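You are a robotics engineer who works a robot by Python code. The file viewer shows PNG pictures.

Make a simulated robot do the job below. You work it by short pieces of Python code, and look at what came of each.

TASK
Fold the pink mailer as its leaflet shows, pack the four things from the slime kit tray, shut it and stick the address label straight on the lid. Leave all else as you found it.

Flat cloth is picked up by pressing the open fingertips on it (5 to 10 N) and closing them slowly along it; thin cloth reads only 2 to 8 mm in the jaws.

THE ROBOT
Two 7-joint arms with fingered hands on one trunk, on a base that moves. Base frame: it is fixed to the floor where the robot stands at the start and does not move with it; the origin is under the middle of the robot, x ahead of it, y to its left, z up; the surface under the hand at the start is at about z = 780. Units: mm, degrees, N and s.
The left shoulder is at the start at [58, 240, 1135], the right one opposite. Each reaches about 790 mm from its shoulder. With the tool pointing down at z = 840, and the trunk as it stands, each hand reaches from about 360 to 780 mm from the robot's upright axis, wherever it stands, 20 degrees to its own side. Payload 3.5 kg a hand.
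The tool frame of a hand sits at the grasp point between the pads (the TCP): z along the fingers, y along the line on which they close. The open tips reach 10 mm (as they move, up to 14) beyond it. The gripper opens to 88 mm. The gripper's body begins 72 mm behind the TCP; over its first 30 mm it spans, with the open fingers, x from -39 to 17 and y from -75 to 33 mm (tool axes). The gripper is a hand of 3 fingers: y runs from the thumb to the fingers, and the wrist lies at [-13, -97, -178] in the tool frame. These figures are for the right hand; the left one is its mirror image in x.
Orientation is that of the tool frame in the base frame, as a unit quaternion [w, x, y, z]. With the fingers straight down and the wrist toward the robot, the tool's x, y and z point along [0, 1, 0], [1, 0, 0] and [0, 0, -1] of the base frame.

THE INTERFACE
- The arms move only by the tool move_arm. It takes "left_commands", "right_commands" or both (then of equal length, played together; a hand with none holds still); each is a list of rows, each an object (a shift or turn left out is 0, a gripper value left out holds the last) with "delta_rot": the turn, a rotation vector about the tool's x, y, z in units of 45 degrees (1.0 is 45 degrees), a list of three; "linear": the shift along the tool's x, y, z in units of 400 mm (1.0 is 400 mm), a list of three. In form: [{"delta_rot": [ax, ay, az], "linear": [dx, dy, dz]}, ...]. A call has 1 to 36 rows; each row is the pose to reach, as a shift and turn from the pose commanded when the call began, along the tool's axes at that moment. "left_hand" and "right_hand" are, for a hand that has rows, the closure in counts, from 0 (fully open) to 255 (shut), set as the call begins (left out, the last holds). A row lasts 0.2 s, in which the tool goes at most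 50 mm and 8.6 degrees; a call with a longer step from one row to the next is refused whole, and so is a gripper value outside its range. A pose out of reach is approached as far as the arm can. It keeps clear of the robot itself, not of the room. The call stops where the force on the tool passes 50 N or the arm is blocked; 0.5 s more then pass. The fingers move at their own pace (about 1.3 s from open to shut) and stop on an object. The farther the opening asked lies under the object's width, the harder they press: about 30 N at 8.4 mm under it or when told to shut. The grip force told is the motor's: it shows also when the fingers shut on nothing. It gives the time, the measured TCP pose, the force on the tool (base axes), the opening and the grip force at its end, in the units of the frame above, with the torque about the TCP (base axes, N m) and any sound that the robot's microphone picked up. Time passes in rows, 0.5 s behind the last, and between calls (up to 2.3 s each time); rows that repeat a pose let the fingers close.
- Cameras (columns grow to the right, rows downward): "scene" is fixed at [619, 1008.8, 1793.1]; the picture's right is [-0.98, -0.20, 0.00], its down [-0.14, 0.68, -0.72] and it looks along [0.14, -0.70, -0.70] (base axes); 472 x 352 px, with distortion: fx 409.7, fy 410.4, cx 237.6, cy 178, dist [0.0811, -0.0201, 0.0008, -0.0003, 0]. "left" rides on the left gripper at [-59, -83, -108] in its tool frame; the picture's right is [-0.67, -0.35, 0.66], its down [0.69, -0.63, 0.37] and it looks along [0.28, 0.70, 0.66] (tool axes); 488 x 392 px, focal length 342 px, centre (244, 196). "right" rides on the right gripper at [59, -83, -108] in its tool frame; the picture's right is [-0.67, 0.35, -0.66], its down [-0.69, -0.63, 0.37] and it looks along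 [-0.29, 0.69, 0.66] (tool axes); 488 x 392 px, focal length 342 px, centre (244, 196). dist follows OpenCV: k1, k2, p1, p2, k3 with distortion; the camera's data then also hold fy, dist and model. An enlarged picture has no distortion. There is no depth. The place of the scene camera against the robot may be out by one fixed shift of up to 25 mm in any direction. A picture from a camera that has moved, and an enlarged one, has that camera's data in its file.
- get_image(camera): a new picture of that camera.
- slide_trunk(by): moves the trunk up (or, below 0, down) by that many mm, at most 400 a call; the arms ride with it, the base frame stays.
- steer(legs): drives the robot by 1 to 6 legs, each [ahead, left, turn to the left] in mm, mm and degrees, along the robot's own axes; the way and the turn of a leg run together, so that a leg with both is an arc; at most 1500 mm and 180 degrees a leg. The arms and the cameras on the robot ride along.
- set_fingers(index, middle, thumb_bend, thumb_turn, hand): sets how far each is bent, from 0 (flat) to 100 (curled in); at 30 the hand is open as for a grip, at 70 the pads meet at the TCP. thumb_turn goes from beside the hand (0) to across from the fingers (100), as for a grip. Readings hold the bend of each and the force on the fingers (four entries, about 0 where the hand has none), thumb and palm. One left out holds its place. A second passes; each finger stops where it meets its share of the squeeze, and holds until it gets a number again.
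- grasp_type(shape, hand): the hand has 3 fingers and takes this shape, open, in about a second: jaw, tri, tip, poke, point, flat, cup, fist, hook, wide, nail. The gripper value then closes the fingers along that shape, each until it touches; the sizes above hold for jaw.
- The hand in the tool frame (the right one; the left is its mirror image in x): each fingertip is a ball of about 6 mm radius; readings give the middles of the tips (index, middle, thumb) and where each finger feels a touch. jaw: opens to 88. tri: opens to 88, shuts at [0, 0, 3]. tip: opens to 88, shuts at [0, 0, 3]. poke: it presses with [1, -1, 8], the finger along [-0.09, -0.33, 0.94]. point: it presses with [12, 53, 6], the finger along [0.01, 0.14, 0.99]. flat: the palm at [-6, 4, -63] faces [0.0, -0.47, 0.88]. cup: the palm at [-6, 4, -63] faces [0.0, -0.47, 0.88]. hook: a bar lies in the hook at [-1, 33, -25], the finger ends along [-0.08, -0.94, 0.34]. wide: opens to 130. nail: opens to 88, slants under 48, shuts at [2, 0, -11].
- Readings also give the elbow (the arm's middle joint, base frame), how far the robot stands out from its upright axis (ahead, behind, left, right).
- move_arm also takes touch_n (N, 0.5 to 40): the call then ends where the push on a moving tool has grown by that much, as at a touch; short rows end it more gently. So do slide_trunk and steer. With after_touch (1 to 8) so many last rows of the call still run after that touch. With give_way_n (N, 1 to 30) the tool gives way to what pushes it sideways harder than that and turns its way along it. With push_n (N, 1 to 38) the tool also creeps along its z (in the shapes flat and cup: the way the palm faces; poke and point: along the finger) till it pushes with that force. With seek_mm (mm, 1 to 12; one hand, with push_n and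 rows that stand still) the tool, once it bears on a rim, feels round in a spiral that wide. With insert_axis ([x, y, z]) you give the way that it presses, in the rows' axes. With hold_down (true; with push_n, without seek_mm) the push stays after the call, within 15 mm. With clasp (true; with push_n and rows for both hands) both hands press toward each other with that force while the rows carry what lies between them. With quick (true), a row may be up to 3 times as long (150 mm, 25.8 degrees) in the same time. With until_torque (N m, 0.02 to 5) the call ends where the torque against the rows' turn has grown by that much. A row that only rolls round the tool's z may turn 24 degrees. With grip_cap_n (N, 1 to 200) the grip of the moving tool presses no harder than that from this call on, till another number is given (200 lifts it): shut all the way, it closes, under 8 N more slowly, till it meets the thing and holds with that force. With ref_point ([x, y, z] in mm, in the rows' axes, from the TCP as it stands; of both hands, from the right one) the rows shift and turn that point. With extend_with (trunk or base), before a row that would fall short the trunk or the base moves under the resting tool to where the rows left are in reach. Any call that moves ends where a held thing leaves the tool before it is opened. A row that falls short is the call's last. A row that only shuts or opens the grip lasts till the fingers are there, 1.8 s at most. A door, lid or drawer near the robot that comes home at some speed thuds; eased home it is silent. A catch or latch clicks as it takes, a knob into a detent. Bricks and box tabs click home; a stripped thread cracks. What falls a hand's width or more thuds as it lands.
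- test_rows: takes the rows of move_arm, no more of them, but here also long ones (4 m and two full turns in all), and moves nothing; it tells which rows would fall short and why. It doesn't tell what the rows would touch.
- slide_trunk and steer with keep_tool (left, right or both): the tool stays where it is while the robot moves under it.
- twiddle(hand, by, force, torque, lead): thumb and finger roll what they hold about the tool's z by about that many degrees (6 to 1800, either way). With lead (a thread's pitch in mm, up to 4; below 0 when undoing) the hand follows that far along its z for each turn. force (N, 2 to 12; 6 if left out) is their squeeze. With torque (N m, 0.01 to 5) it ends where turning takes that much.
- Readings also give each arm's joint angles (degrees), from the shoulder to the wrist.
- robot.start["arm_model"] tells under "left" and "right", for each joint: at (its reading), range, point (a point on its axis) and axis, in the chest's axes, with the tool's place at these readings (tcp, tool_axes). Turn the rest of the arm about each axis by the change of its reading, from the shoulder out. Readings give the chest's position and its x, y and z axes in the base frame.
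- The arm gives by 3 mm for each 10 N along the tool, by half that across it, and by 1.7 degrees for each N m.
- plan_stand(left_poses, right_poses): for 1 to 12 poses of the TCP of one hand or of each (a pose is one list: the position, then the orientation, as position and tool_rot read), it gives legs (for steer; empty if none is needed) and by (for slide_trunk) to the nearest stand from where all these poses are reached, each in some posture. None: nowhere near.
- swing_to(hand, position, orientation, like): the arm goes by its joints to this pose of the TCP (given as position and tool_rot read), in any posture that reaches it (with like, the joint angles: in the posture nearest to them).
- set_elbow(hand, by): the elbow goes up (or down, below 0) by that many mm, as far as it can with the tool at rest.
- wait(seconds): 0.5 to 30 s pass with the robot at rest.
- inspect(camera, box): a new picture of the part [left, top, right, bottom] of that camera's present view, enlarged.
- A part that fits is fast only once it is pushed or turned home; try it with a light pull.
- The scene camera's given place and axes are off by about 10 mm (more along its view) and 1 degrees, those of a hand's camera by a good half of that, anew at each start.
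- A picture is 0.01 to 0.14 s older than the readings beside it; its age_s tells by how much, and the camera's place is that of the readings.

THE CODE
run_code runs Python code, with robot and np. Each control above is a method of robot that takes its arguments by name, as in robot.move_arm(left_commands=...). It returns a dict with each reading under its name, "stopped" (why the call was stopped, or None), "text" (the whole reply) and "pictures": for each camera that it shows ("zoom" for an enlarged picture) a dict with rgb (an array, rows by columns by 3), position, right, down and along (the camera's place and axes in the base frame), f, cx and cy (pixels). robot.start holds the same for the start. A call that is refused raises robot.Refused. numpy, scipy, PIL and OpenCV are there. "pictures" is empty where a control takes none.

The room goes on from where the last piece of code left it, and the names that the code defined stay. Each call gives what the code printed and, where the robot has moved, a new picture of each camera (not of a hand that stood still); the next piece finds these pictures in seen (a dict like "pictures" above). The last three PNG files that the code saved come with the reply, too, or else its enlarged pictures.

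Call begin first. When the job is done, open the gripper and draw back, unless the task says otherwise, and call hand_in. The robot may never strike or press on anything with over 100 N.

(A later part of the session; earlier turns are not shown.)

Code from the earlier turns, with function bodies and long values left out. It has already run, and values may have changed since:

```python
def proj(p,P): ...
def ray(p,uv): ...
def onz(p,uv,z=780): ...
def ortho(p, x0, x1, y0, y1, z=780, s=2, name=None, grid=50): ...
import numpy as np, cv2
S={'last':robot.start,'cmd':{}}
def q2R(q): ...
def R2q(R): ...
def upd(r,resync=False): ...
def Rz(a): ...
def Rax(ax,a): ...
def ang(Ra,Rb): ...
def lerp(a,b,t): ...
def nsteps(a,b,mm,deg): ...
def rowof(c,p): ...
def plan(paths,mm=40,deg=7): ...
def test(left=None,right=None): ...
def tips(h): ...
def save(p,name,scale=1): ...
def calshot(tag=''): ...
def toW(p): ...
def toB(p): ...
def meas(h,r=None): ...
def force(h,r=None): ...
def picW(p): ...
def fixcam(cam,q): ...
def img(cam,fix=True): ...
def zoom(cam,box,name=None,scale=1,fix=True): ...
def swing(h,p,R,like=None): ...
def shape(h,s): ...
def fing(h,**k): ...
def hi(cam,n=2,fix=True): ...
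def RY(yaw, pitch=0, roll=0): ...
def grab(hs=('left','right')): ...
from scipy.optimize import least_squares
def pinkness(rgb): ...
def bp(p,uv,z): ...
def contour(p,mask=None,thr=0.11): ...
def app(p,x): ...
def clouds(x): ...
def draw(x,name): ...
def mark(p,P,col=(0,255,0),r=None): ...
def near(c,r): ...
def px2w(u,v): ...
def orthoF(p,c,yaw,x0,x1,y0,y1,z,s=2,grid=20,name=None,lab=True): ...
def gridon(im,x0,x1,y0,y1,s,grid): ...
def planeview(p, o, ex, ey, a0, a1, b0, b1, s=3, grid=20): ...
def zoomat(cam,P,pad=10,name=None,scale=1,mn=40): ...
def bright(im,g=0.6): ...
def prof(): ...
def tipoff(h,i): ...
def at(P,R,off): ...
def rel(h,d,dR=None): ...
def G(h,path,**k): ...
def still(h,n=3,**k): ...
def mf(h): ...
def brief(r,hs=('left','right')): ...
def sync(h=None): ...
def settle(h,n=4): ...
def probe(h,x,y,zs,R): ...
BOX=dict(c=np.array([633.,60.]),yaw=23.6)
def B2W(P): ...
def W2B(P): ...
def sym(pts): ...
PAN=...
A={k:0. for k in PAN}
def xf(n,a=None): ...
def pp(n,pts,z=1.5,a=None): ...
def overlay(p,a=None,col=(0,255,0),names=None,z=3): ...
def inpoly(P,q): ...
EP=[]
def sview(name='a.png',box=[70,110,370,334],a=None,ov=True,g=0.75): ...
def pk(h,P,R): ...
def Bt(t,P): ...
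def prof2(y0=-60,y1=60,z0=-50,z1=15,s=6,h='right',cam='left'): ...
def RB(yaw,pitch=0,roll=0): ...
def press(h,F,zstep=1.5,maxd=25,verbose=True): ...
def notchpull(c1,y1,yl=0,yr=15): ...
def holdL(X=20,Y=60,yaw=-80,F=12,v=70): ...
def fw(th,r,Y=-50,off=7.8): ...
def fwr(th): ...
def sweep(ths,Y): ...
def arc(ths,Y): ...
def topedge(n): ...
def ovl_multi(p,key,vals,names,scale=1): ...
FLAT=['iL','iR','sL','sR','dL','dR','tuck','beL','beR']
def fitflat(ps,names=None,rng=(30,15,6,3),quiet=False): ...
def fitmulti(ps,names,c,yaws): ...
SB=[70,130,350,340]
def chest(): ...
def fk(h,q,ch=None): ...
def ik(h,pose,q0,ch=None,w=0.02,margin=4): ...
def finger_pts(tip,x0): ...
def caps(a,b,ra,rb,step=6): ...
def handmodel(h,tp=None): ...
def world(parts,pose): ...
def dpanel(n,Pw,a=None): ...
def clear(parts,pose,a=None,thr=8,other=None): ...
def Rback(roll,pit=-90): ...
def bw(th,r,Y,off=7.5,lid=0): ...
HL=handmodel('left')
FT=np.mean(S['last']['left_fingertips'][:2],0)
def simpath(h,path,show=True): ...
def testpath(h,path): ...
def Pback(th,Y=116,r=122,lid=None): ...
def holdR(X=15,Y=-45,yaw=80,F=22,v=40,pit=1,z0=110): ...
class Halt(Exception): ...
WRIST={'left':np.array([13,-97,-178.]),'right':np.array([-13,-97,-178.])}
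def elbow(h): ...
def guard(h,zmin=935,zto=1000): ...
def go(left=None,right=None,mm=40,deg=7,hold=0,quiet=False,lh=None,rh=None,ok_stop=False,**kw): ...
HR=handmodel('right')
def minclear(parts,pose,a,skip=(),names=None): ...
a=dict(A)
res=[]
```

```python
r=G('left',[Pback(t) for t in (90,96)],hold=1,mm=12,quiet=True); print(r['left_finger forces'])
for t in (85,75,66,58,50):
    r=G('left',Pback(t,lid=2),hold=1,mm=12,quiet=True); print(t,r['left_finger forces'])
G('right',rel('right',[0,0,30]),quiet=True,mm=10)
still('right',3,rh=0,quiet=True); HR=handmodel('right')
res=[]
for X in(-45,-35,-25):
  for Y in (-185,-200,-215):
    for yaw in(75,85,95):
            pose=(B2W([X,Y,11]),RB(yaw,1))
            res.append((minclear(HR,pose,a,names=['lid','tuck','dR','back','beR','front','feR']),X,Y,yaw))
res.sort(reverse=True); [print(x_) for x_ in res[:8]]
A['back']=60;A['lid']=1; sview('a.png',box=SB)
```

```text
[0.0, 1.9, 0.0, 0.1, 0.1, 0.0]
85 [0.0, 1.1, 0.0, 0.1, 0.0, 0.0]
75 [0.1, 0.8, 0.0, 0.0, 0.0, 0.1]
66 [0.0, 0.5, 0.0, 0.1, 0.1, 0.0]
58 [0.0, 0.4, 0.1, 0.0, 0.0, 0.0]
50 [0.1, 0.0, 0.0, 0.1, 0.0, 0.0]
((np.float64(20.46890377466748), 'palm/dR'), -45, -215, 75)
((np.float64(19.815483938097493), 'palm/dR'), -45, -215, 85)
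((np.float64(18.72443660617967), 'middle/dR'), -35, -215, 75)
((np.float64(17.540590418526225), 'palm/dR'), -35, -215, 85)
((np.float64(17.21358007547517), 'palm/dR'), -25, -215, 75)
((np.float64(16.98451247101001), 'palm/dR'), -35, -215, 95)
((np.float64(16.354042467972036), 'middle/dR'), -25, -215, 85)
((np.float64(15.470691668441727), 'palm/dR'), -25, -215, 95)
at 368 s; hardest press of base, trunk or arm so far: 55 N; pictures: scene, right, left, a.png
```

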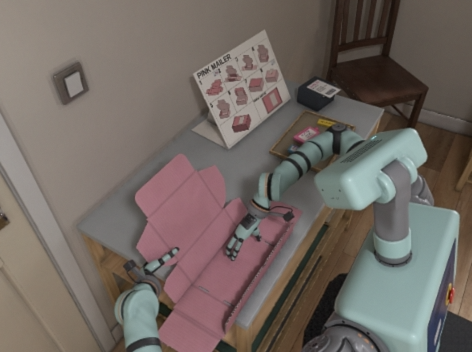

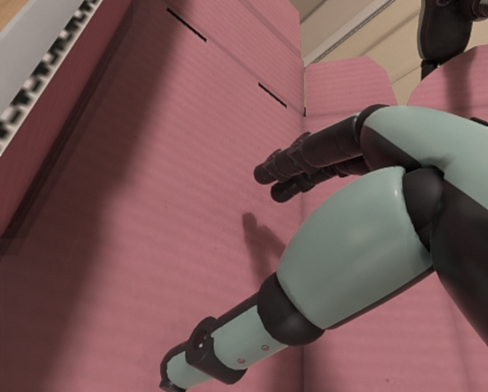

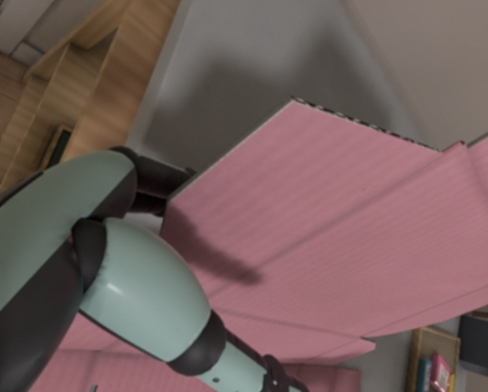

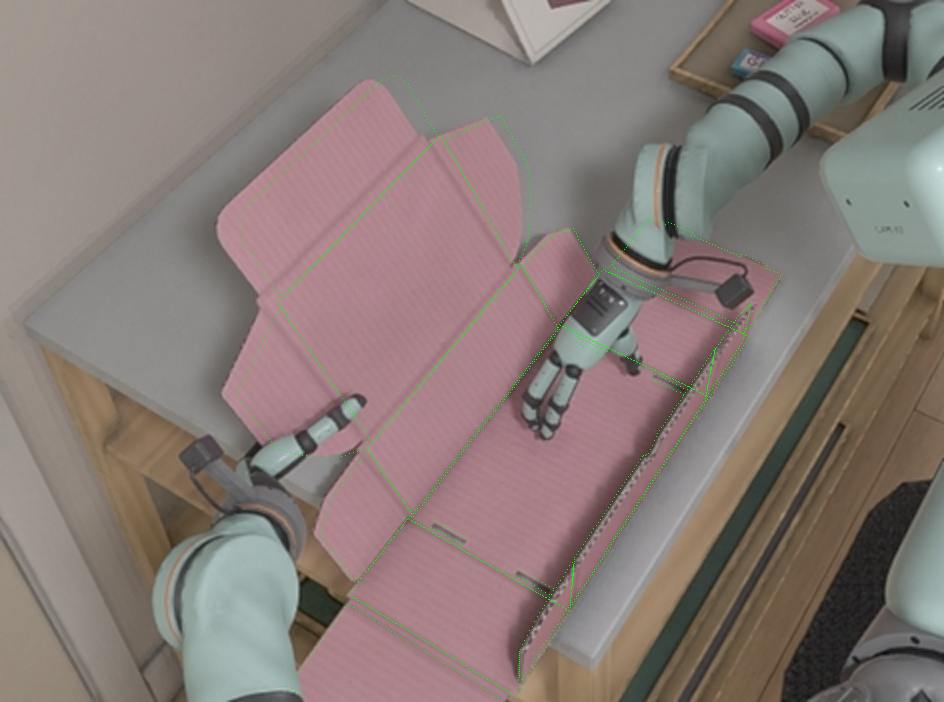

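```python
A['back']=55
path=[(B2W([-5,-120,45]),RB(75,1)),(B2W([-28,-212,40]),RB(80,1)),(B2W([-28,-212,16]),RB(80,1))]
for p_ in plan({'right':path},30,10)['right']: 
    c=clear(HR,p_,thr=5)
    if c: print(c)
assert testpath('right',path)
G('right',path,quiet=True,mm=25,hold=1); press('right',28); print(elbow('right'))
for ts in [(60,70,80,90),(96,102,108),(114,120),(126,)]:
    r=G('left',[Pback(t) for t in ts],hold=1,mm=12,quiet=True); print(ts[-1],r['left_finger forces'],mf('left'),mf('right'),elbow('left'))
A['back']=122;A['lid']=8; sview('a.png',box=SB)
```

```text
['middletip/sR 4']
every row is in reach
press right [ -27.6 -211.7   -1.9] [-4.4 -5.7 31.2] [0.1, 18.5, 0.0, 0.0, 13.1, 0.0]
[ 263.5 -298.  1038.9]
90 [0.1, 1.3, 0.0, 0.0, 0.0, 0.0] [1.1 0.5 0. ] [-3.7 -4.8 29.6] [247.9 719.8 927.4]
108 [0.0, 1.5, 0.0, 0.0, 0.0, 0.0] [ 3.1 -0.3  0.3] [-3.2 -3.  31.3] [208.2 719.7 909.6]
120 [0.0, 1.8, 0.0, 0.0, 0.0, 0.0] [1.8 0.6 1.6] [-3.6 -4.3 30.3] [191.1 725.8 909.2]
126 [0.0, 1.6, 0.1, 0.0, 0.0, 0.1] [ 1.7 -0.6  0.5] [-3.1 -4.1 30.6] [193.3 732.9 928.8]
at 389 s; hardest press of base, trunk or arm so far: 55 N; pictures: scene, right, left, a.png
```

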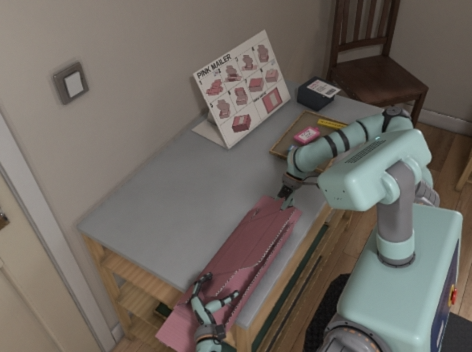

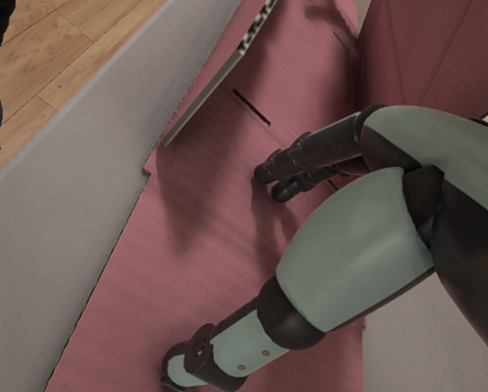

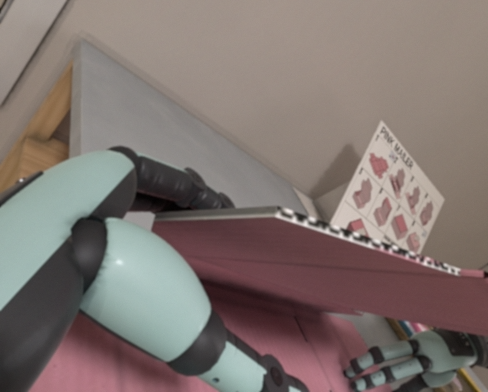

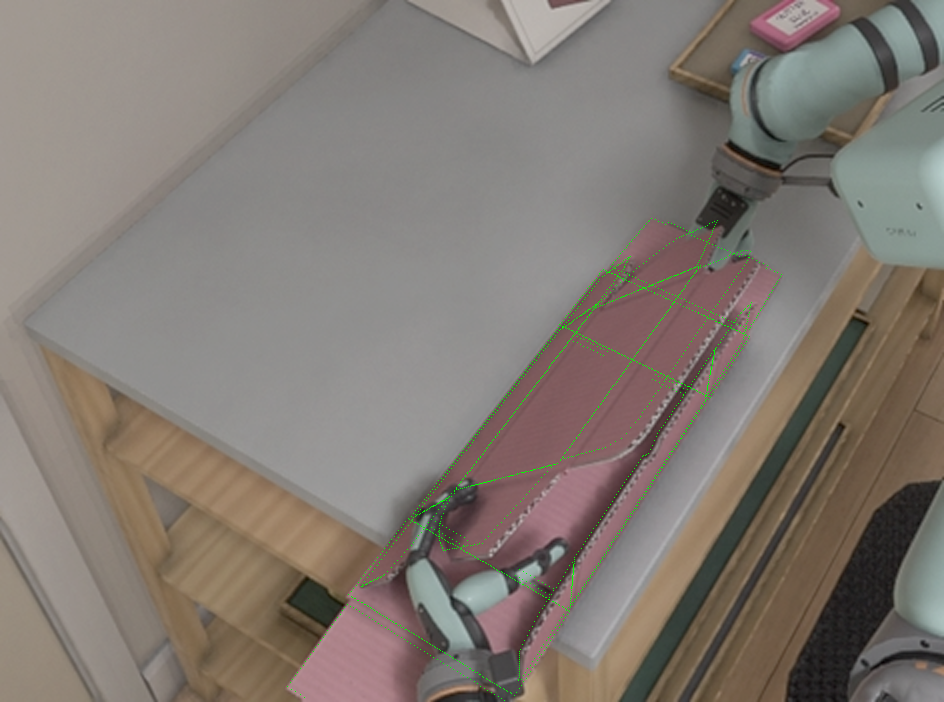

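```python
G('left',[Pback(t) for t in (118,110,100)]+[Pback(t,lid=1) for t in (90,80,70)],hold=3,mm=12,quiet=True)
def fitang(ps,keys,panels,rng=(12,6,3),quiet=False,z=1.5,box=False):
    # fit hinge angles to pink/non-pink silhouette edges
    E=[e for e in EP if e[0] in panels]; ks=[pinkness(p['rgb']) for p in ps]
    def pts(a,off=0):
        out=np.zeros((len(E),3))
        for n in panels:
            ii=[i for i,e in enumerate(E) if e[0]==n]
            if ii: out[ii]=pp(n,[E[i][1]+E[i][2]*off for i in ii],z,a)
        return out
    c0=BOX['c'].copy();y0=BOX['yaw']
    def setv(v):
        a=dict(A); a.update(zip(keys,v))
        if box: BOX['c']=np.array(v[len(keys):len(keys)+2]); BOX['yaw']=v[-1]
        return a
    v=np.array([A[k] for k in keys]+([c0[0],c0[1],y0] if box else []),float); v0=v.copy()
    for rg in rng:
        obs=[]; a=setv(v); P0=pts(a);P1=pts(a,1);
        T=np.zeros((len(E),3))
        for n in panels:
            ii=[i for i,e in enumerate(E) if e[0]==n]
            if ii: T[ii]=pp(n,[E[i][1]+np.array([-E[i][2][1],E[i][2][0]]) for i in ii],z,a)
        for pi,(p,k) in enumerate(zip(ps,ks)):
            u0=proj(p,P0);u1=proj(p,P1);t=proj(p,T)-u0; t/=np.linalg.norm(t,axis=1,keepdims=True); nn=np.stack([-t[:,1],t[:,0]],1)
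            nn*=np.sign(((u1-u0)*nn).sum(1))[:,None]; sc=p['f']/((P0-p['position'])@p['along'])
            ds=np.arange(-rg-3,rg+3.01,0.5); uv=(u0[:,None]+nn[:,None]*ds[None,:,None]*sc[:,None,None]-0.5).astype(np.float32)
            w=cv2.remap(k,uv[...,0],uv[...,1],cv2.INTER_LINEAR,borderValue=float('nan'))
            g=w[:,:-8]-w[:,8:]; g=np.nan_to_num(g*((w[:,:-8]>0.12)&(w[:,8:]<0.09)&(w[:,8:]>-0.01)))
            for i in range(len(E)):
                j=g[i].argmax()
                if g[i,j]>0.06 and sc[i]>0:
                    ww=slice(max(0,j-5),j+6); d=(g[i,ww]*ds[4:-4][ww]).sum()/g[i,ww].sum(); obs.append((pi,i,u0[i]+nn[i]*d*sc[i],nn[i]/sc[i]))
        if len(obs)<4: print('no fit'); setv(v0); return
        def res(v):
            P=pts(setv(v)); U=[proj(p,P) for p in ps]; return np.r_[[(U[pi][i]-u)@n for pi,i,u,n in obs],(v-v0)*0.15]
        s=least_squares(res,v,loss='cauchy',f_scale=max(1,rg/5),diff_step=1e-4); v=s.x
    A.update(setv(v))
    if not quiet: print('angles',{k:round(A[k],1) for k in keys},BOX if box else '',len(obs),round(np.median(np.abs(s.fun)),2))
A['back']=85;A['lid']=1
fitang([sview(None,SB)],['back','lid','dL'],['lid','tuck','dL','dR','beL','beR'],rng=(25,12,6,3)); sview('a.png',box=SB)
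```

```text
angles {'back': np.float64(82.6), 'lid': np.float64(0.2), 'dL': np.float64(0.3)}  149 0.44
at 397 s; hardest press of base, trunk or arm so far: 55 N; pictures: scene, left, a.png
```

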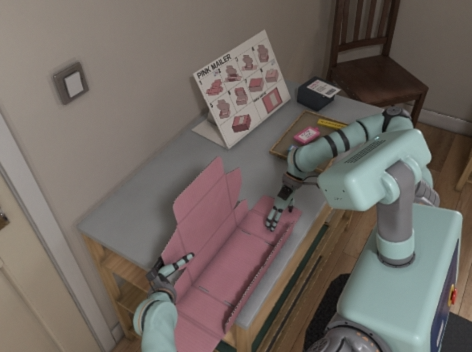

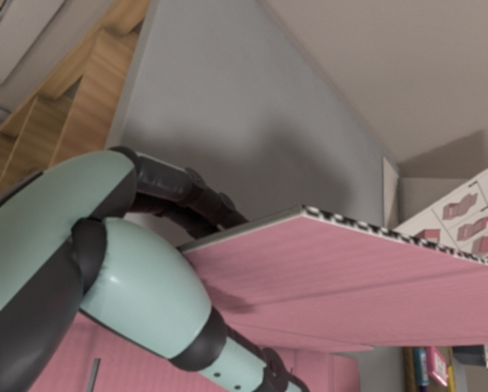

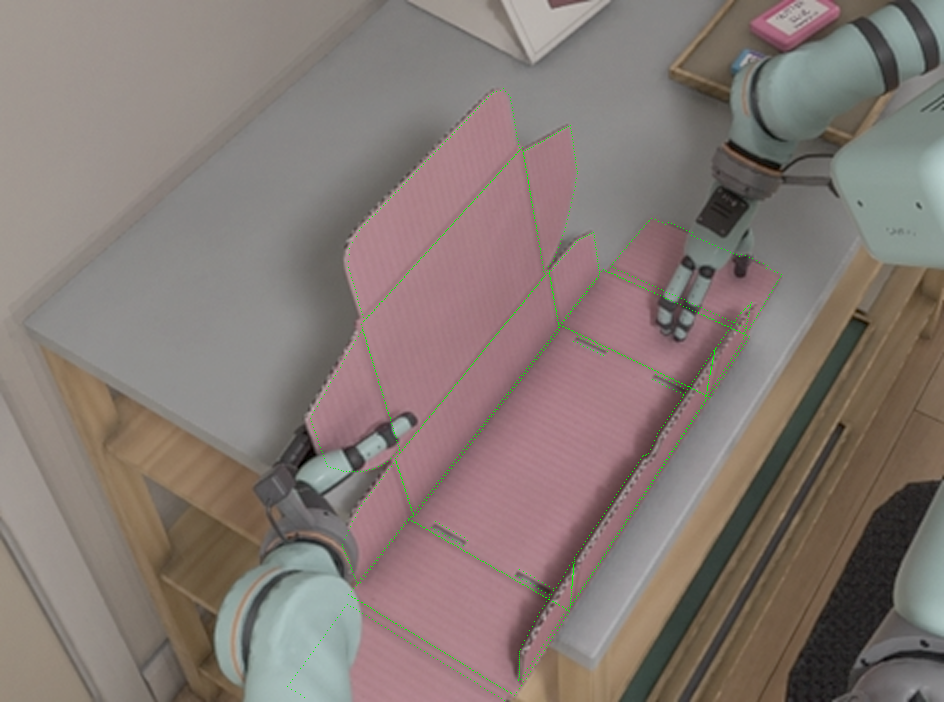

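```python
a=dict(A);a['back']=131;a['lid']=8
print(clear(HL,Pback(134,Y=120),a,thr=15)); print(clear(HR,S['cmd']['right'],a,thr=12))
G('left',[Pback(t,lid=3) for t in (80,90)]+[Pback(t) for t in (100,110,120,127)]+[Pback(134,Y=118)],hold=3,mm=14,quiet=True); print(S['last']['left_finger forces'],mf('left'))
G('left',[Pback(t) for t in (126,118,110,100)]+[Pback(t,lid=1) for t in (90,80,74)],hold=3,mm=12,quiet=True)
A['back']=88
fitang([sview(None,SB)],['back','lid','dL'],['lid','tuck','dL','dR','beL','beR'],rng=(25,12,6,3)); sview('a.png',box=SB)
```

```text
['index/dL 4', 'indextip/lid 8', 'indextip/dL -0', 'middle/lid 15', 'middle/dL -5', 'middletip/lid 8', 'middletip/dL -6', 'thumb/front 12', 'thumb/feL 4', 'thumb/dL 15', 'thumbtip/front 6', 'thumbtip/feL 4', 'palm/dL 10']
['index/sR -3', 'index/TABLE 0', 'indextip/sR -3', 'indextip/TABLE -6', 'middle/sR -4', 'middle/TABLE -1', 'middletip/sR -1', 'middletip/TABLE -6', 'thumb/iR -5', 'thumb/TABLE -2', 'thumbtip/iR -3', 'thumbtip/TABLE -6']
[0.1, 2.0, 0.0, 0.0, 0.0, 0.0] [ 1.3 -1.1  1.6]
angles {'back': np.float64(86.9), 'lid': np.float64(0.4), 'dL': np.float64(-1.8)}  141 0.45
at 411 s; hardest press of base, trunk or arm so far: 55 N; pictures: scene, left, a.png
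```

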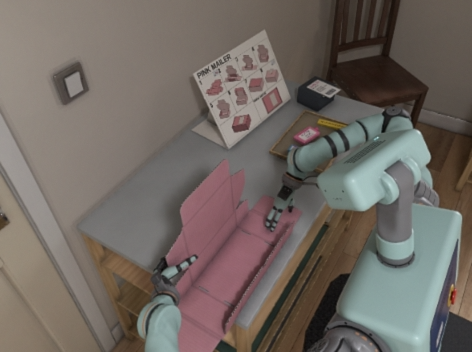

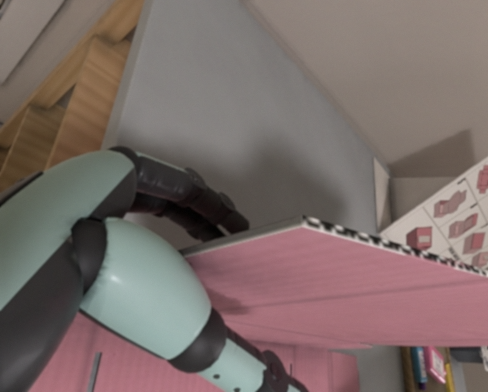

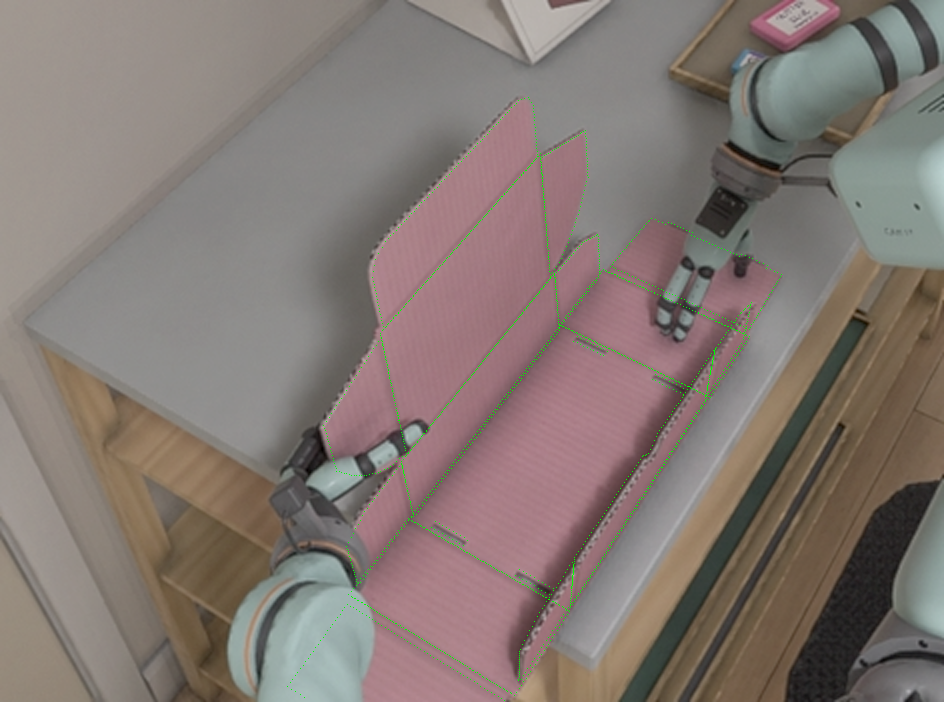

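```python
A['dL']=0
G('left',rel('left',[0,110,10]),quiet=True,mm=25)
shape('left','point'); still('left',4,quiet=True); print(S['last']['left_fingertips']); HLp=handmodel('left'); ITL=tipoff('left',0)
def earpose(h,name,phi,R,tip,r=54,z=30,off=7.5):
    a=dict(A);a[name]=phi; sx=1 if name[0]=='b' else -1; sy=1 if name[2]=='L' else -1
    return at(pp(name,[(sx*(77+z),sy*(114+r))],1.5-off,a)[0],R,tip),a
for name,yaw,pit in [('beL',-100,35),('beL',-90,35),('feL',-90,35),('feL',-80,35)]:
    print(name,yaw,pit)
    for phi in [-8,0,30,60,90,110,132]:
        p_,a=earpose('left',name,phi,RB(yaw,pit),ITL); a[name]=max(0,phi)
        if name=='feL': a['beL']=92
        print('  ',phi,[c for c in clear(HLp,p_,a,thr=7) if not c.startswith('indextip/'+name)])
path=[([560,520,960],RB(-60,30)),(B2W([60,270,110]),RB(-95,35))]
print(simpath('left',path)); testpath('left',path+[earpose('left','beL',f,RB(-95,35),ITL)[0] for f in (0,60,130)])
```

```text
[[-12.1, 52.2, 0.0], [6.9, -6.4, -47.5], [-14.8, 26.8, -23.2]]
beL -100 35
   -8 []
   0 ['index/beL -0']
   30 ['index/beL 1']
   60 ['index/beL 2']
   90 ['index/beL 2']
   110 ['index/beL 2']
   132 ['index/beL 1']
beL -90 35
   -8 ['index/beL 6']
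   0 ['index/beL -1']
   30 ['index/beL 1']
   60 ['index/beL 2']
   90 ['index/beL 2']
   110 ['index/beL 2']
   132 ['index/beL 1']
feL -90 35
   -8 ['index/feL 2']
   0 ['index/feL -5']
   30 ['index/feL -1']
   60 ['index/feL 1']
   90 ['index/feL 2']
   110 ['index/feL 2']
   132 ['index/feL 2']
feL -80 35
   -8 ['index/feL 5']
   0 ['index/feL -2']
   30 ['index/feL 0']
   60 ['index/feL 1']
   90 ['index/feL 2']
   110 ['index/feL 2']
   132 ['index/feL 2']
0 [ 30.  70.  -8. 103. 135. -51.  71.] 0.0 [231. 724. 935.]
4 [ 31.  66.  -1. 100. 135. -64.  46.] 0.0 [238. 717. 923.]
8 [ 33.  64.   6.  99. 135. -75.  23.] 0.0 [245. 711. 917.]
12 [ 34.  61.  13. 100. 134. -84.  -0.] 0.0 [248. 706. 910.]
16 [  37.   57.   12.   93.  146. -100.  -21.] 0.0 [268. 689. 895.]
19 [  46.   44.   11.   81.  160. -131.  -18.] 9.8 [312. 635. 865.]
(np.float64(9.753899837637807), np.float64(865.234249326262))
every row is in reach
at 421 s; hardest press of base, trunk or arm so far: 55 N; pictures: scene, left
```

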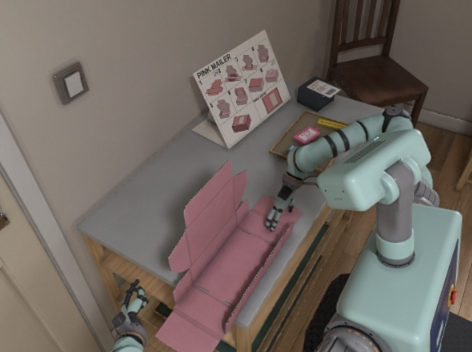

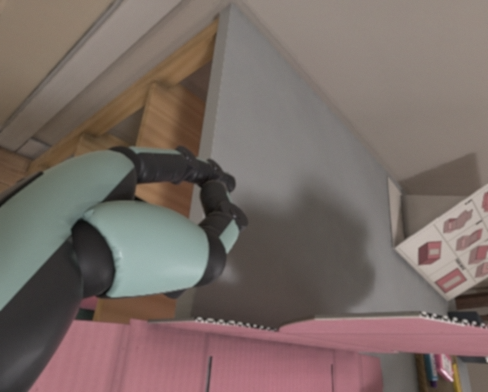

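```python
r=upd(robot.set_elbow(hand='left',by=90)); print(elbow('left'))
Re=RB(-95,35)
pre=earpose('left','beL',-14,Re,ITL)[0]
path=[([560,540,950],RB(-60,30)),(pre[0]+[0,70,40],Re),pre]
for p_ in plan({'left':path},30,10)['left']: 
    c=clear(HLp,p_,thr=8)
    if c: print(c)
G('left',path,quiet=True,mm=30,hold=1); print(elbow('left'),S['last']['left_joint angles'])
def ear(h,name,phis,R,tip,**k):
    r=G(h,[earpose(h,name,f,R,tip,**k)[0] for f in phis],hold=1,mm=9,quiet=True); print(phis[-1],r[h+'_finger forces'],mf(h),r[h+'_fingertips'][0],elbow(h)); return r
ear('left','beL',[-5,5,15,25,35,45],Re,ITL)
A['beL']=42; sview('b.png',box=SB)
ear('left','beL',[55,65,75,85,95],Re,ITL)
A['beL']=92; sview('a.png',box=SB)
```

```text
[ 238.2  741.6 1024.5]
[345.  600.1 864.5] [52.2, 39.3, -8.5, 60.7, 149.8, -114.8, -46.8]
45 [2.6, 0.1, 0.0, 0.0, 0.0, 0.0] [ 3.4  1.  -1. ] [-11.1, 52.3, -0.2] [295.2 624.5 836.3]
95 [0.7, 0.0, 0.1, 0.0, 0.0, 0.1] [-0.7  0.8  1.1] [-11.8, 52.0, -0.1] [280.6 618.6 823. ]
at 438 s; hardest press of base, trunk or arm so far: 55 N; pictures: scene, left, b.png, a.png
```

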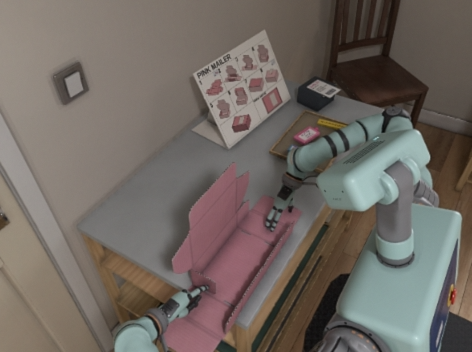

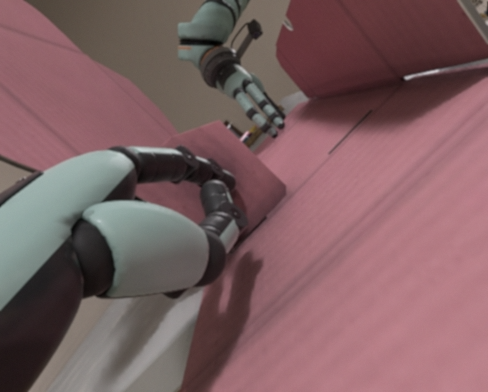

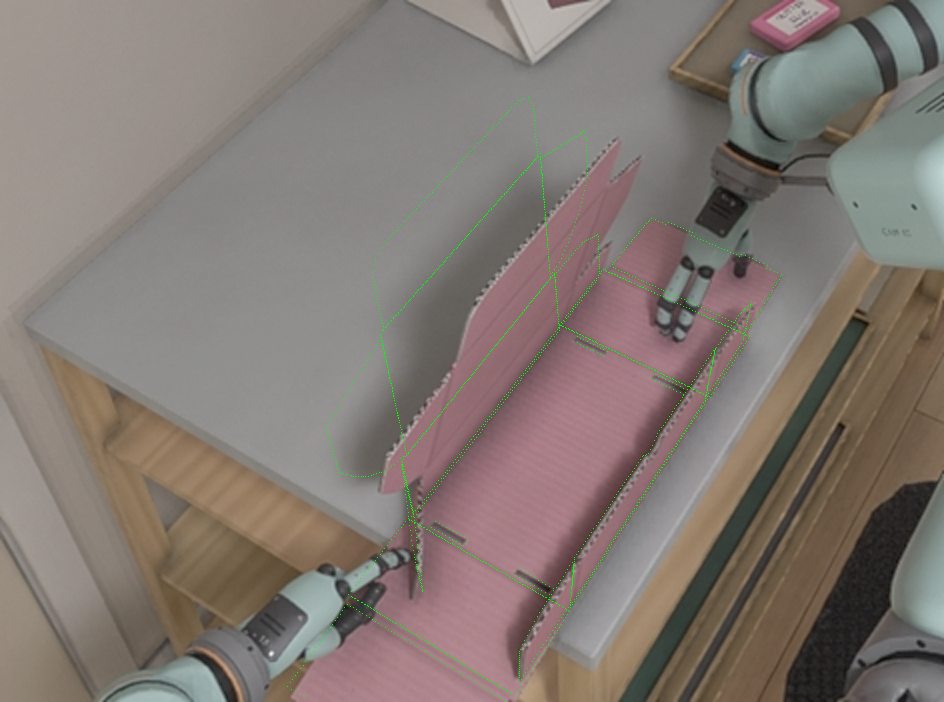

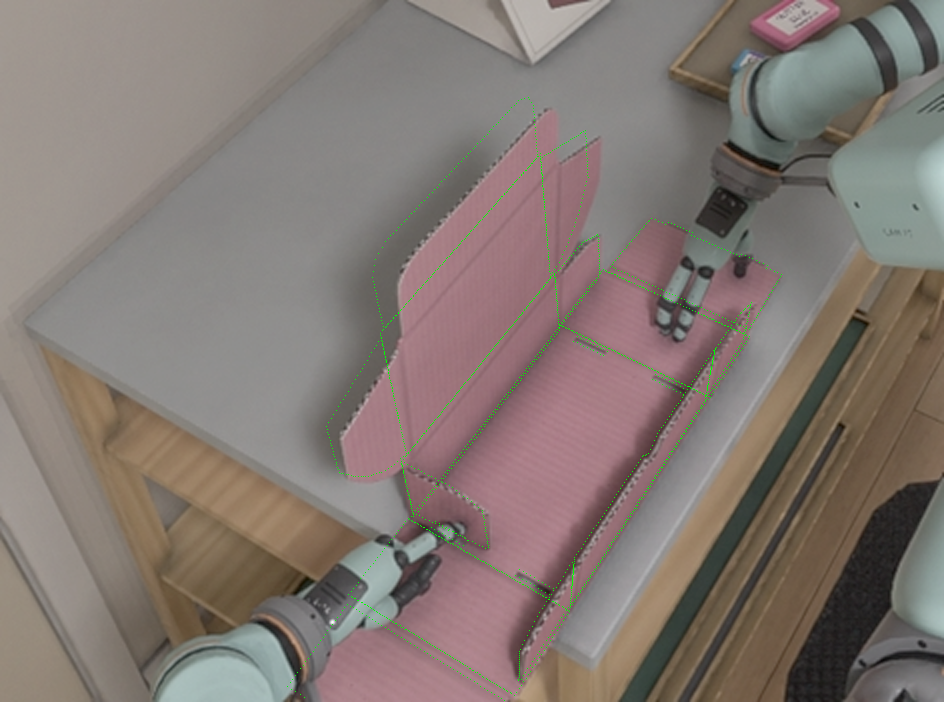

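```python
ear('left','beL',[105,113,120,126,130],Re,ITL)
A['beL']=127; sview('b.png',box=SB)
for f in (115,102,94,88,80,70): ear('left','beL',[f],Re,ITL)
A['beL']=90
fitang([sview(None,SB)],['back','lid'],['lid','tuck','dL','dR','beR'],rng=(12,6,3))
def zv(P,pad=12,name='a.png',cam='scene',ov=True,names=None,a=None,g=0.75,mn=60):
    p=zoomat(cam,P,pad,mn=mn); q=dict(p); q['rgb']=bright(cv2.resize(p['rgb'],None,fx=2,fy=2,interpolation=cv2.INTER_CUBIC),g)
    for k in('f','cx','cy'): q[k]*=2
    im=overlay(q,a,names=names,z=1.5) if ov else q['rgb']
    if name: save(im,name)
    return p,im
zv(B2W([[-80,60,0],[80,60,80],[80,170,0],[-80,170,80]]))
```

```text
130 [1.0, 0.0, 0.0, 0.1, 0.0, 0.1] [-0.3  0.4 -0.8] [-11.9, 52.8, 0.2] [294.1 599.7 817.5]
115 [0.5, 0.1, 0.0, 0.1, 0.0, 0.0] [ 0.8 -0.7  0.5] [-10.6, 51.6, -0.2] [289.1 605.6 817.6]
102 [0.2, 0.0, 0.1, 0.0, 0.1, 0.0] [-0.8  0.7 -0.2] [-12.1, 52.8, 0.5] [280.  610.5 819.9]
94 [0.2, 0.1, 0.0, 0.0, 0.0, 0.0] [-0.6  0.6 -0.3] [-12.1, 52.8, 0.5] [282.7 617.1 821.4]
88 [0.0, 0.0, 0.1, 0.1, 0.0, 0.0] [-0.3  0.1 -0.8] [-12.1, 52.8, 0.5] [283.1 619.3 822.9]
80 [0.0, 0.0, 0.0, 0.1, 0.0, 0.0] [-0.4 -0.4  0. ] [-12.1, 52.8, 0.5] [281.4 620.8 824.5]
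70 [0.1, 0.1, 0.0, 0.1, 0.0, 0.0] [ 0.1 -0.6  0. ] [-12.1, 52.8, 0.5] [288.3 626.5 829.1]
angles {'back': np.float64(91.0), 'lid': np.float64(0.1)}  147 0.28
at 448 s; hardest press of base, trunk or arm so far: 55 N; pictures: scene, left, b.png, a.png
```

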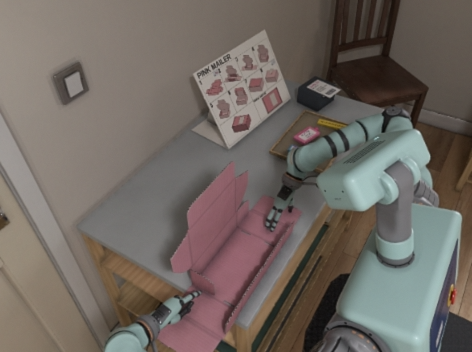

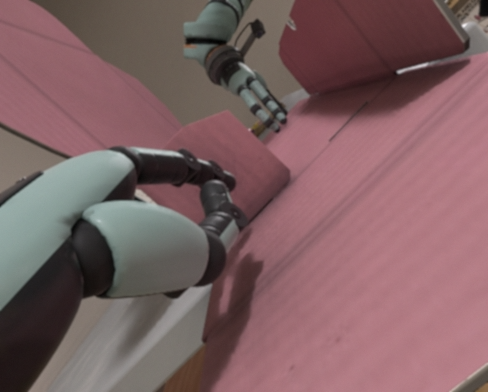

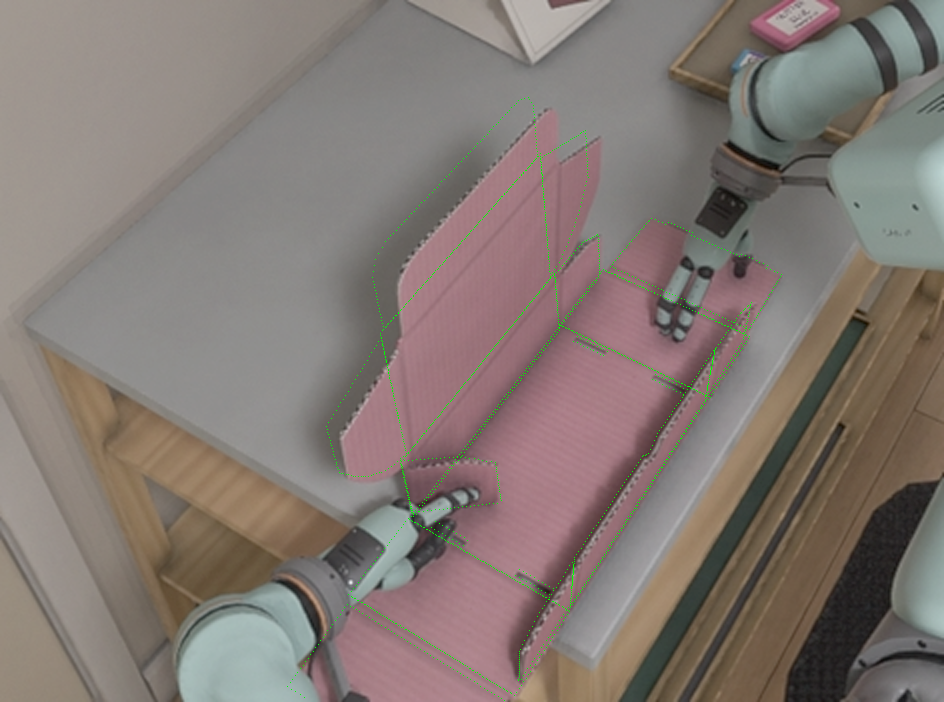

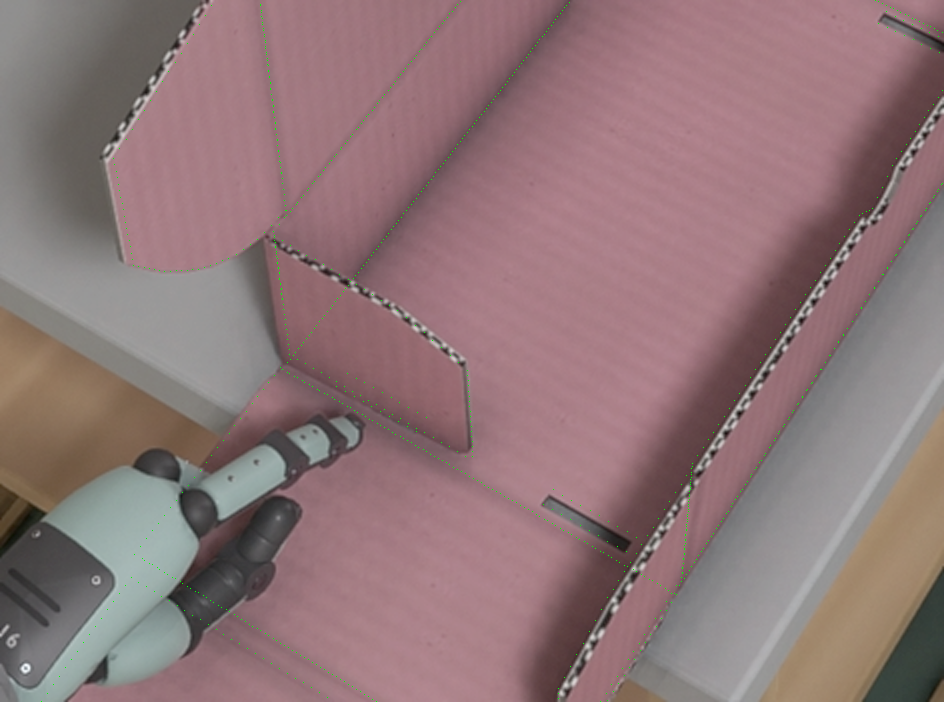

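```python
A['beL']=90.5;A['front']=86.5
Rf=RB(-72,35)
pre=earpose('left','feL',-16,Rf,ITL,z=26)[0]
path=[at(B2W([10,215,34]),Re,ITL),at(B2W([-97,215,32]),Rf,ITL),pre]
for p_ in plan({'left':path},20,10)['left']: 
    c=clear(HLp,p_,thr=6)
    if c: print(c)
assert testpath('left',path+[earpose('left','feL',f,Rf,ITL)[0] for f in (0,60,130)])
G('left',path,quiet=True,mm=25,hold=1); print(elbow('left'),S['last']['left_joint angles'])
ear('left','feL',[-5,5,15,25,35,45],Rf,ITL,z=26)
ear('left','feL',[55,65,75,85,95],Rf,ITL,z=26)
ear('left','feL',[105,113,120,126,130],Rf,ITL,z=26)
ear('left','feL',[115,100,90,80,70],Rf,ITL,z=26)
A['feL']=90
zv(B2W([[-80,60,0],[80,60,80],[80,170,0],[-80,170,80]]))
```

```text
every row is in reach
[ 66.8 636.9 797.9] [-4.3, 34.6, 15.3, 127.8, 127.0, -84.7, -37.5]
45 [1.1, 0.1, 0.0, 0.0, 0.0, 0.0] [-0.9  0.6 -0.2] [-11.3, 51.7, 1.0] [126.9 634.4 789.3]
95 [0.7, 0.1, 0.0, 0.0, 0.0, 0.0] [0.3 1.2 0.7] [-10.7, 52.9, -1.0] [155.7 621.1 778.7]
130 [0.9, 0.0, 0.0, 0.1, 0.1, 0.0] [0.  0.9 0.6] [-11.0, 53.0, 0.0] [153.3 600.6 771.5]
70 [0.0, 0.0, 0.1, 0.0, 0.0, 0.0] [0.5 0.5 0.2] [-12.3, 51.8, -1.0] [145.8 626.1 785.4]
at 467 s; hardest press of base, trunk or arm so far: 55 N; pictures: scene, left, a.png
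```

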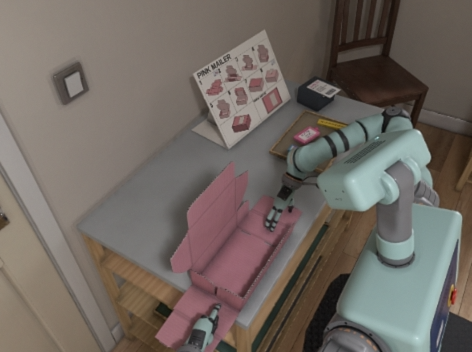

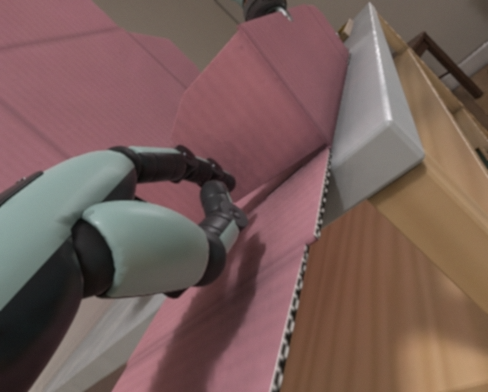

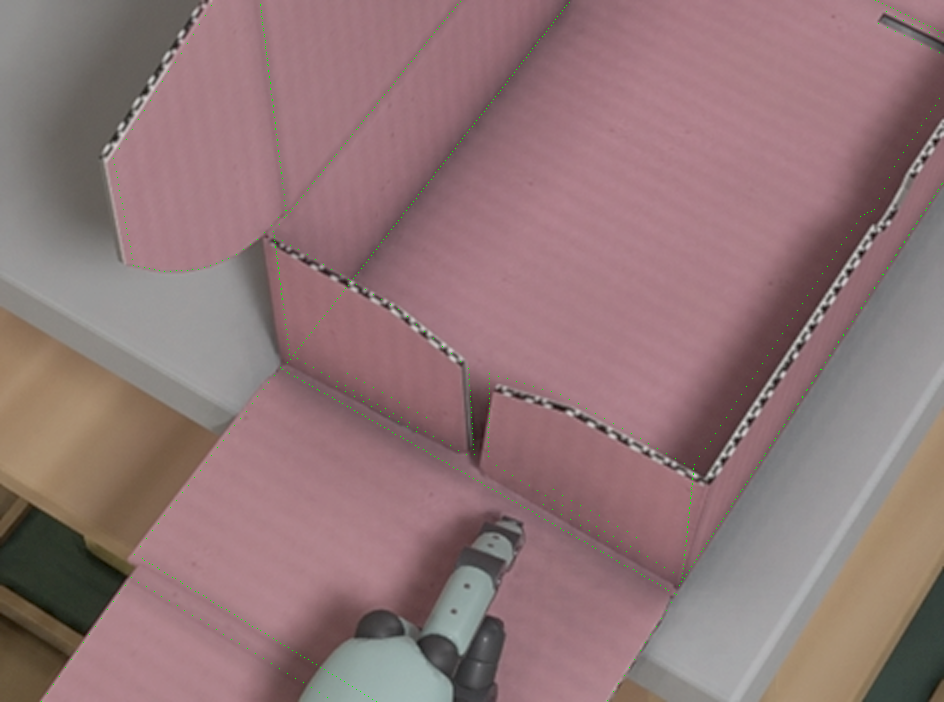

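```python
A['feL']=89.5;A['front']=85.5
G('left',[rel('left',[0,50,10]),(B2W([-10,230,150]),RB(-70,5))],quiet=True,mm=30)
r=upd(robot.set_elbow(hand='left',by=float(1060-elbow('left')[2]))); print(elbow('left'),r['left_joint angles'])
shape('left','jaw'); still('left',3,lh=70,quiet=True); HLj=handmodel('left')
path=[(B2W([0,40,125]),RB(-80,1)),(B2W([0,40,16]),RB(-80,1))]
for p_ in plan({'left':path},20,10)['left']: 
    c=clear(HLj,p_,thr=8,other=world(HR,S['cmd']['right']))
    if c: print(c)
assert testpath('left',path)
G('left',path,quiet=True,mm=25,hold=2); press('left',18); print(elbow('left'))
G('right',[rel('right',[0,0,20]),(B2W([10,-260,70]),RB(85,10))],quiet=True,mm=15)
shape('right','point'); still('right',4,quiet=True); print(S['last']['right_fingertips']); HRp=handmodel('right'); ITR=tipoff('right',0)
oth=world(HLj,S['cmd']['left'])
for name,yaw,pit in [('beR',105,20),('feR',70,20)]:
    print(name,yaw,pit)
    for phi in [-12,0,30,60,90,110,132]:
        p_,a=earpose('right',name,phi,RB(yaw,pit),ITR,z=24); a[name]=max(0,phi)
        if name=='feR': a['beR']=92
        print('  ',phi,[c for c in clear(HRp,p_,a,thr=7,other=oth) if not c.startswith('indextip/'+name)])
```

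```text
[ 238.   740.2 1054.6] [45.9, 92.9, -15.8, 122.7, 137.7, -70.1, -8.9]
['indextip/base 5', 'indextip/TABLE 8', 'middletip/base 4', 'middletip/TABLE 7', 'thumbtip/base 4', 'thumbtip/TABLE 7']
every row is in reach
press left [-0.2 39.8  3.9] [-1.4 -0.  18.6] [0.0, 4.0, 0.0, 0.0, 15.1, 0.1]
[374.8 619.3 928.3]
[[11.4, 53.4, -0.3], [-7.6, -5.0, -48.1], [14.7, 25.6, -23.2]]
beR 105 20
   -12 []
   0 ['index/beR -0']
   30 ['index/beR -0']
   60 ['index/beR -1']
   90 ['index/beR -1']
   110 ['index/beR -1']
   132 ['index/beR -2', 'middle/back 4', 'middle/beR 2', 'middle/dR 3', 'palm/back 1', 'palm/beR 1', 'palm/dR -2']
feR 70 20
   -12 []
   0 ['index/feR -3']
   30 ['index/feR -2']
   60 ['index/feR -2']
   90 ['index/feR -1']
   110 ['index/feR -0']
   132 ['index/feR 0']
at 494 s; hardest press of base, trunk or arm so far: 55 N; pictures: scene, right, left
```

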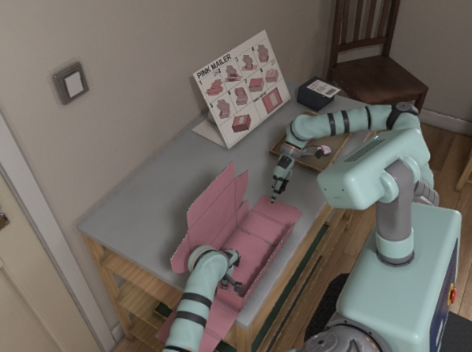

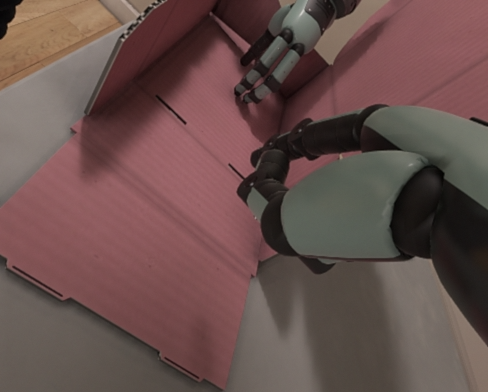

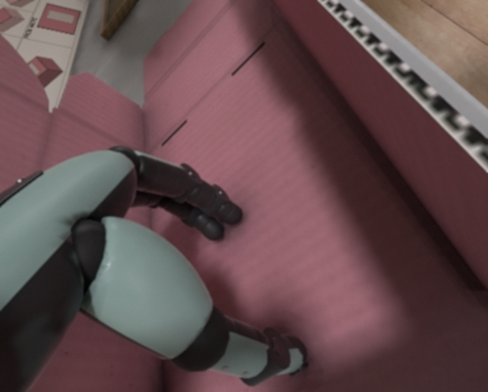

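```python
def Rbe(phi): return RB(105-max(0,phi)*0.22,24)
def ear2(h,name,phis,Rf_,tip,**k):
    r=G(h,[earpose(h,name,f,Rf_(f),tip,**k)[0] for f in phis],hold=1,mm=9,quiet=True); print(phis[-1],r[h+'_finger forces'],mf(h),elbow(h)); return r
for phi in [60,90,110,132]:
    p_,a=earpose('right','beR',phi,Rbe(phi),ITR,z=24); print('  ',phi,[c for c in clear(HRp,p_,a,thr=7,other=oth) if not c.startswith('indextip/beR')])
path=[at(B2W([60,-225,40]),Rbe(0),ITR),at(B2W([98,-215,28]),Rbe(0),ITR),earpose('right','beR',-15,Rbe(0),ITR,z=24)[0]]
for p_ in plan({'right':path},20,10)['right']: 
    c=clear(HRp,p_,thr=6)
    if c: print(c)
assert testpath('right',path+[earpose('right','beR',f,Rbe(f),ITR)[0] for f in (0,60,130)])
G('right',path,quiet=True,mm=25,hold=1); print(elbow('right'))
ear2('right','beR',[-5,5,15,25,35,45],Rbe,ITR,z=24)
ear2('right','beR',[55,65,75,85,95],Rbe,ITR,z=24)
A['beR']=92
zv(B2W([[-80,-60,0],[80,-60,80],[80,-190,0],[-80,-190,80]]))
```

```text
60 ['index/beR 0']
   90 ['index/beR 0']
   110 ['index/beR -0']
   132 ['index/beR -1']
every row is in reach
  [elbow right raised 920 -> 927]
[ 373.1 -169.   909.4]
  [elbow right raised 909 -> 933]
  [elbow right raised 904 -> 956]
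45 [1.1, 0.1, 0.1, 0.0, 0.0, 0.1] [ 1.8 -1.6 -0.6] [ 310.6 -257.5  944.2]
  [elbow right raised 932 -> 1003]
95 [0.7, 0.0, 0.0, 0.0, 0.0, 0.0] [-0.1 -1.5 -0.3] [ 296.5 -278.8 1002.7]
at 507 s; hardest press of base, trunk or arm so far: 55 N; pictures: scene, right, a.png
```

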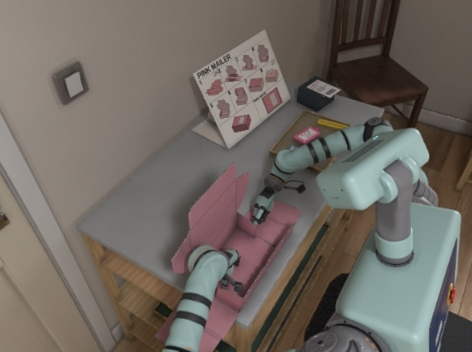

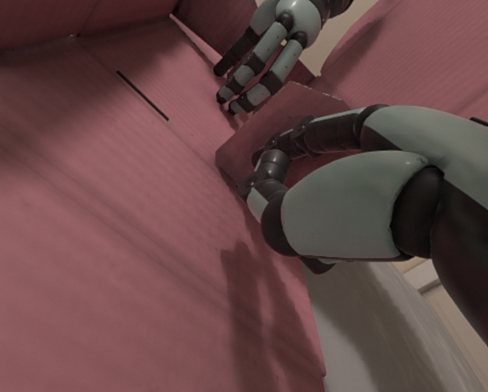

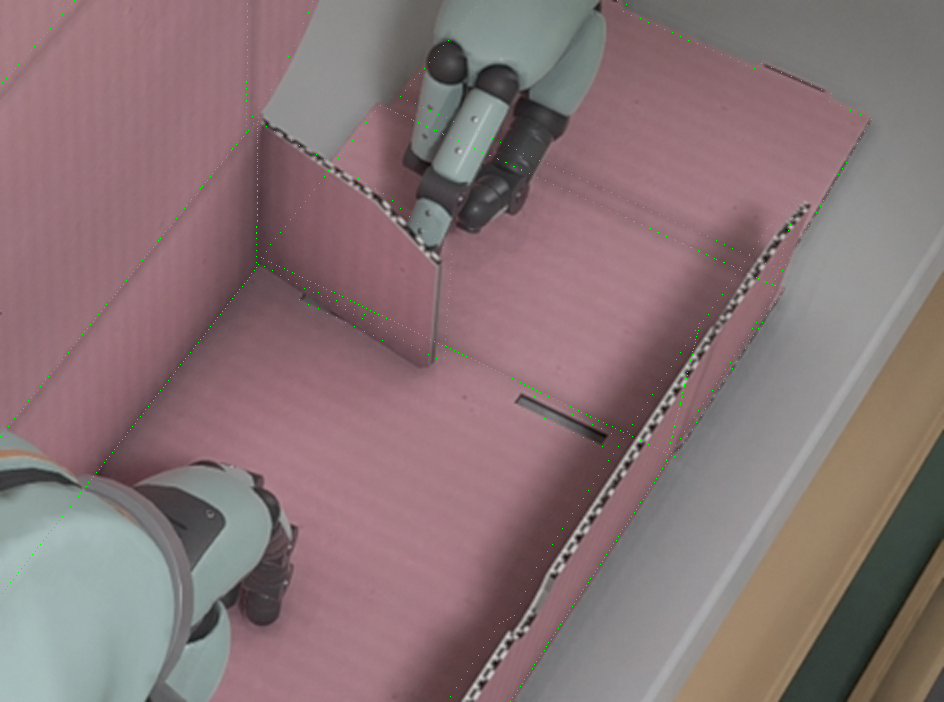

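```python
ear2('right','beR',[105,113,120,125],Rbe,ITR,z=24)
ear2('right','beR',[115,100,90,80,70],Rbe,ITR,z=24)
A['beR']=90
zv(B2W([[-80,-60,0],[80,-60,80],[80,-190,0],[-80,-190,80]]))
def Rfe(phi): return RB(68+max(0,phi)*0.1,24)
path=[at(B2W([10,-215,34]),RB(80,24),ITR),at(B2W([-98,-215,30]),Rfe(0),ITR),earpose('right','feR',-18,Rfe(0),ITR,z=24)[0]]
for p_ in plan({'right':path},20,10)['right']: 
    c=clear(HRp,p_,thr=6)
    if c: print(c)
testpath('right',path+[earpose('right','feR',f,Rfe(f),ITR)[0] for f in (0,60,130)])
```

```text
125 [0.9, 0.0, 0.0, 0.1, 0.1, 0.0] [-0.9  0.   0.1] [ 297.8 -277.7  996.8]
70 [0.0, 0.0, 0.0, 0.1, 0.0, 0.0] [-0.  -0.8 -0.6] [ 291.  -273.5  956.9]
every row is in reach
at 511 s; hardest press of base, trunk or arm so far: 55 N; pictures: scene, right, a.png
```

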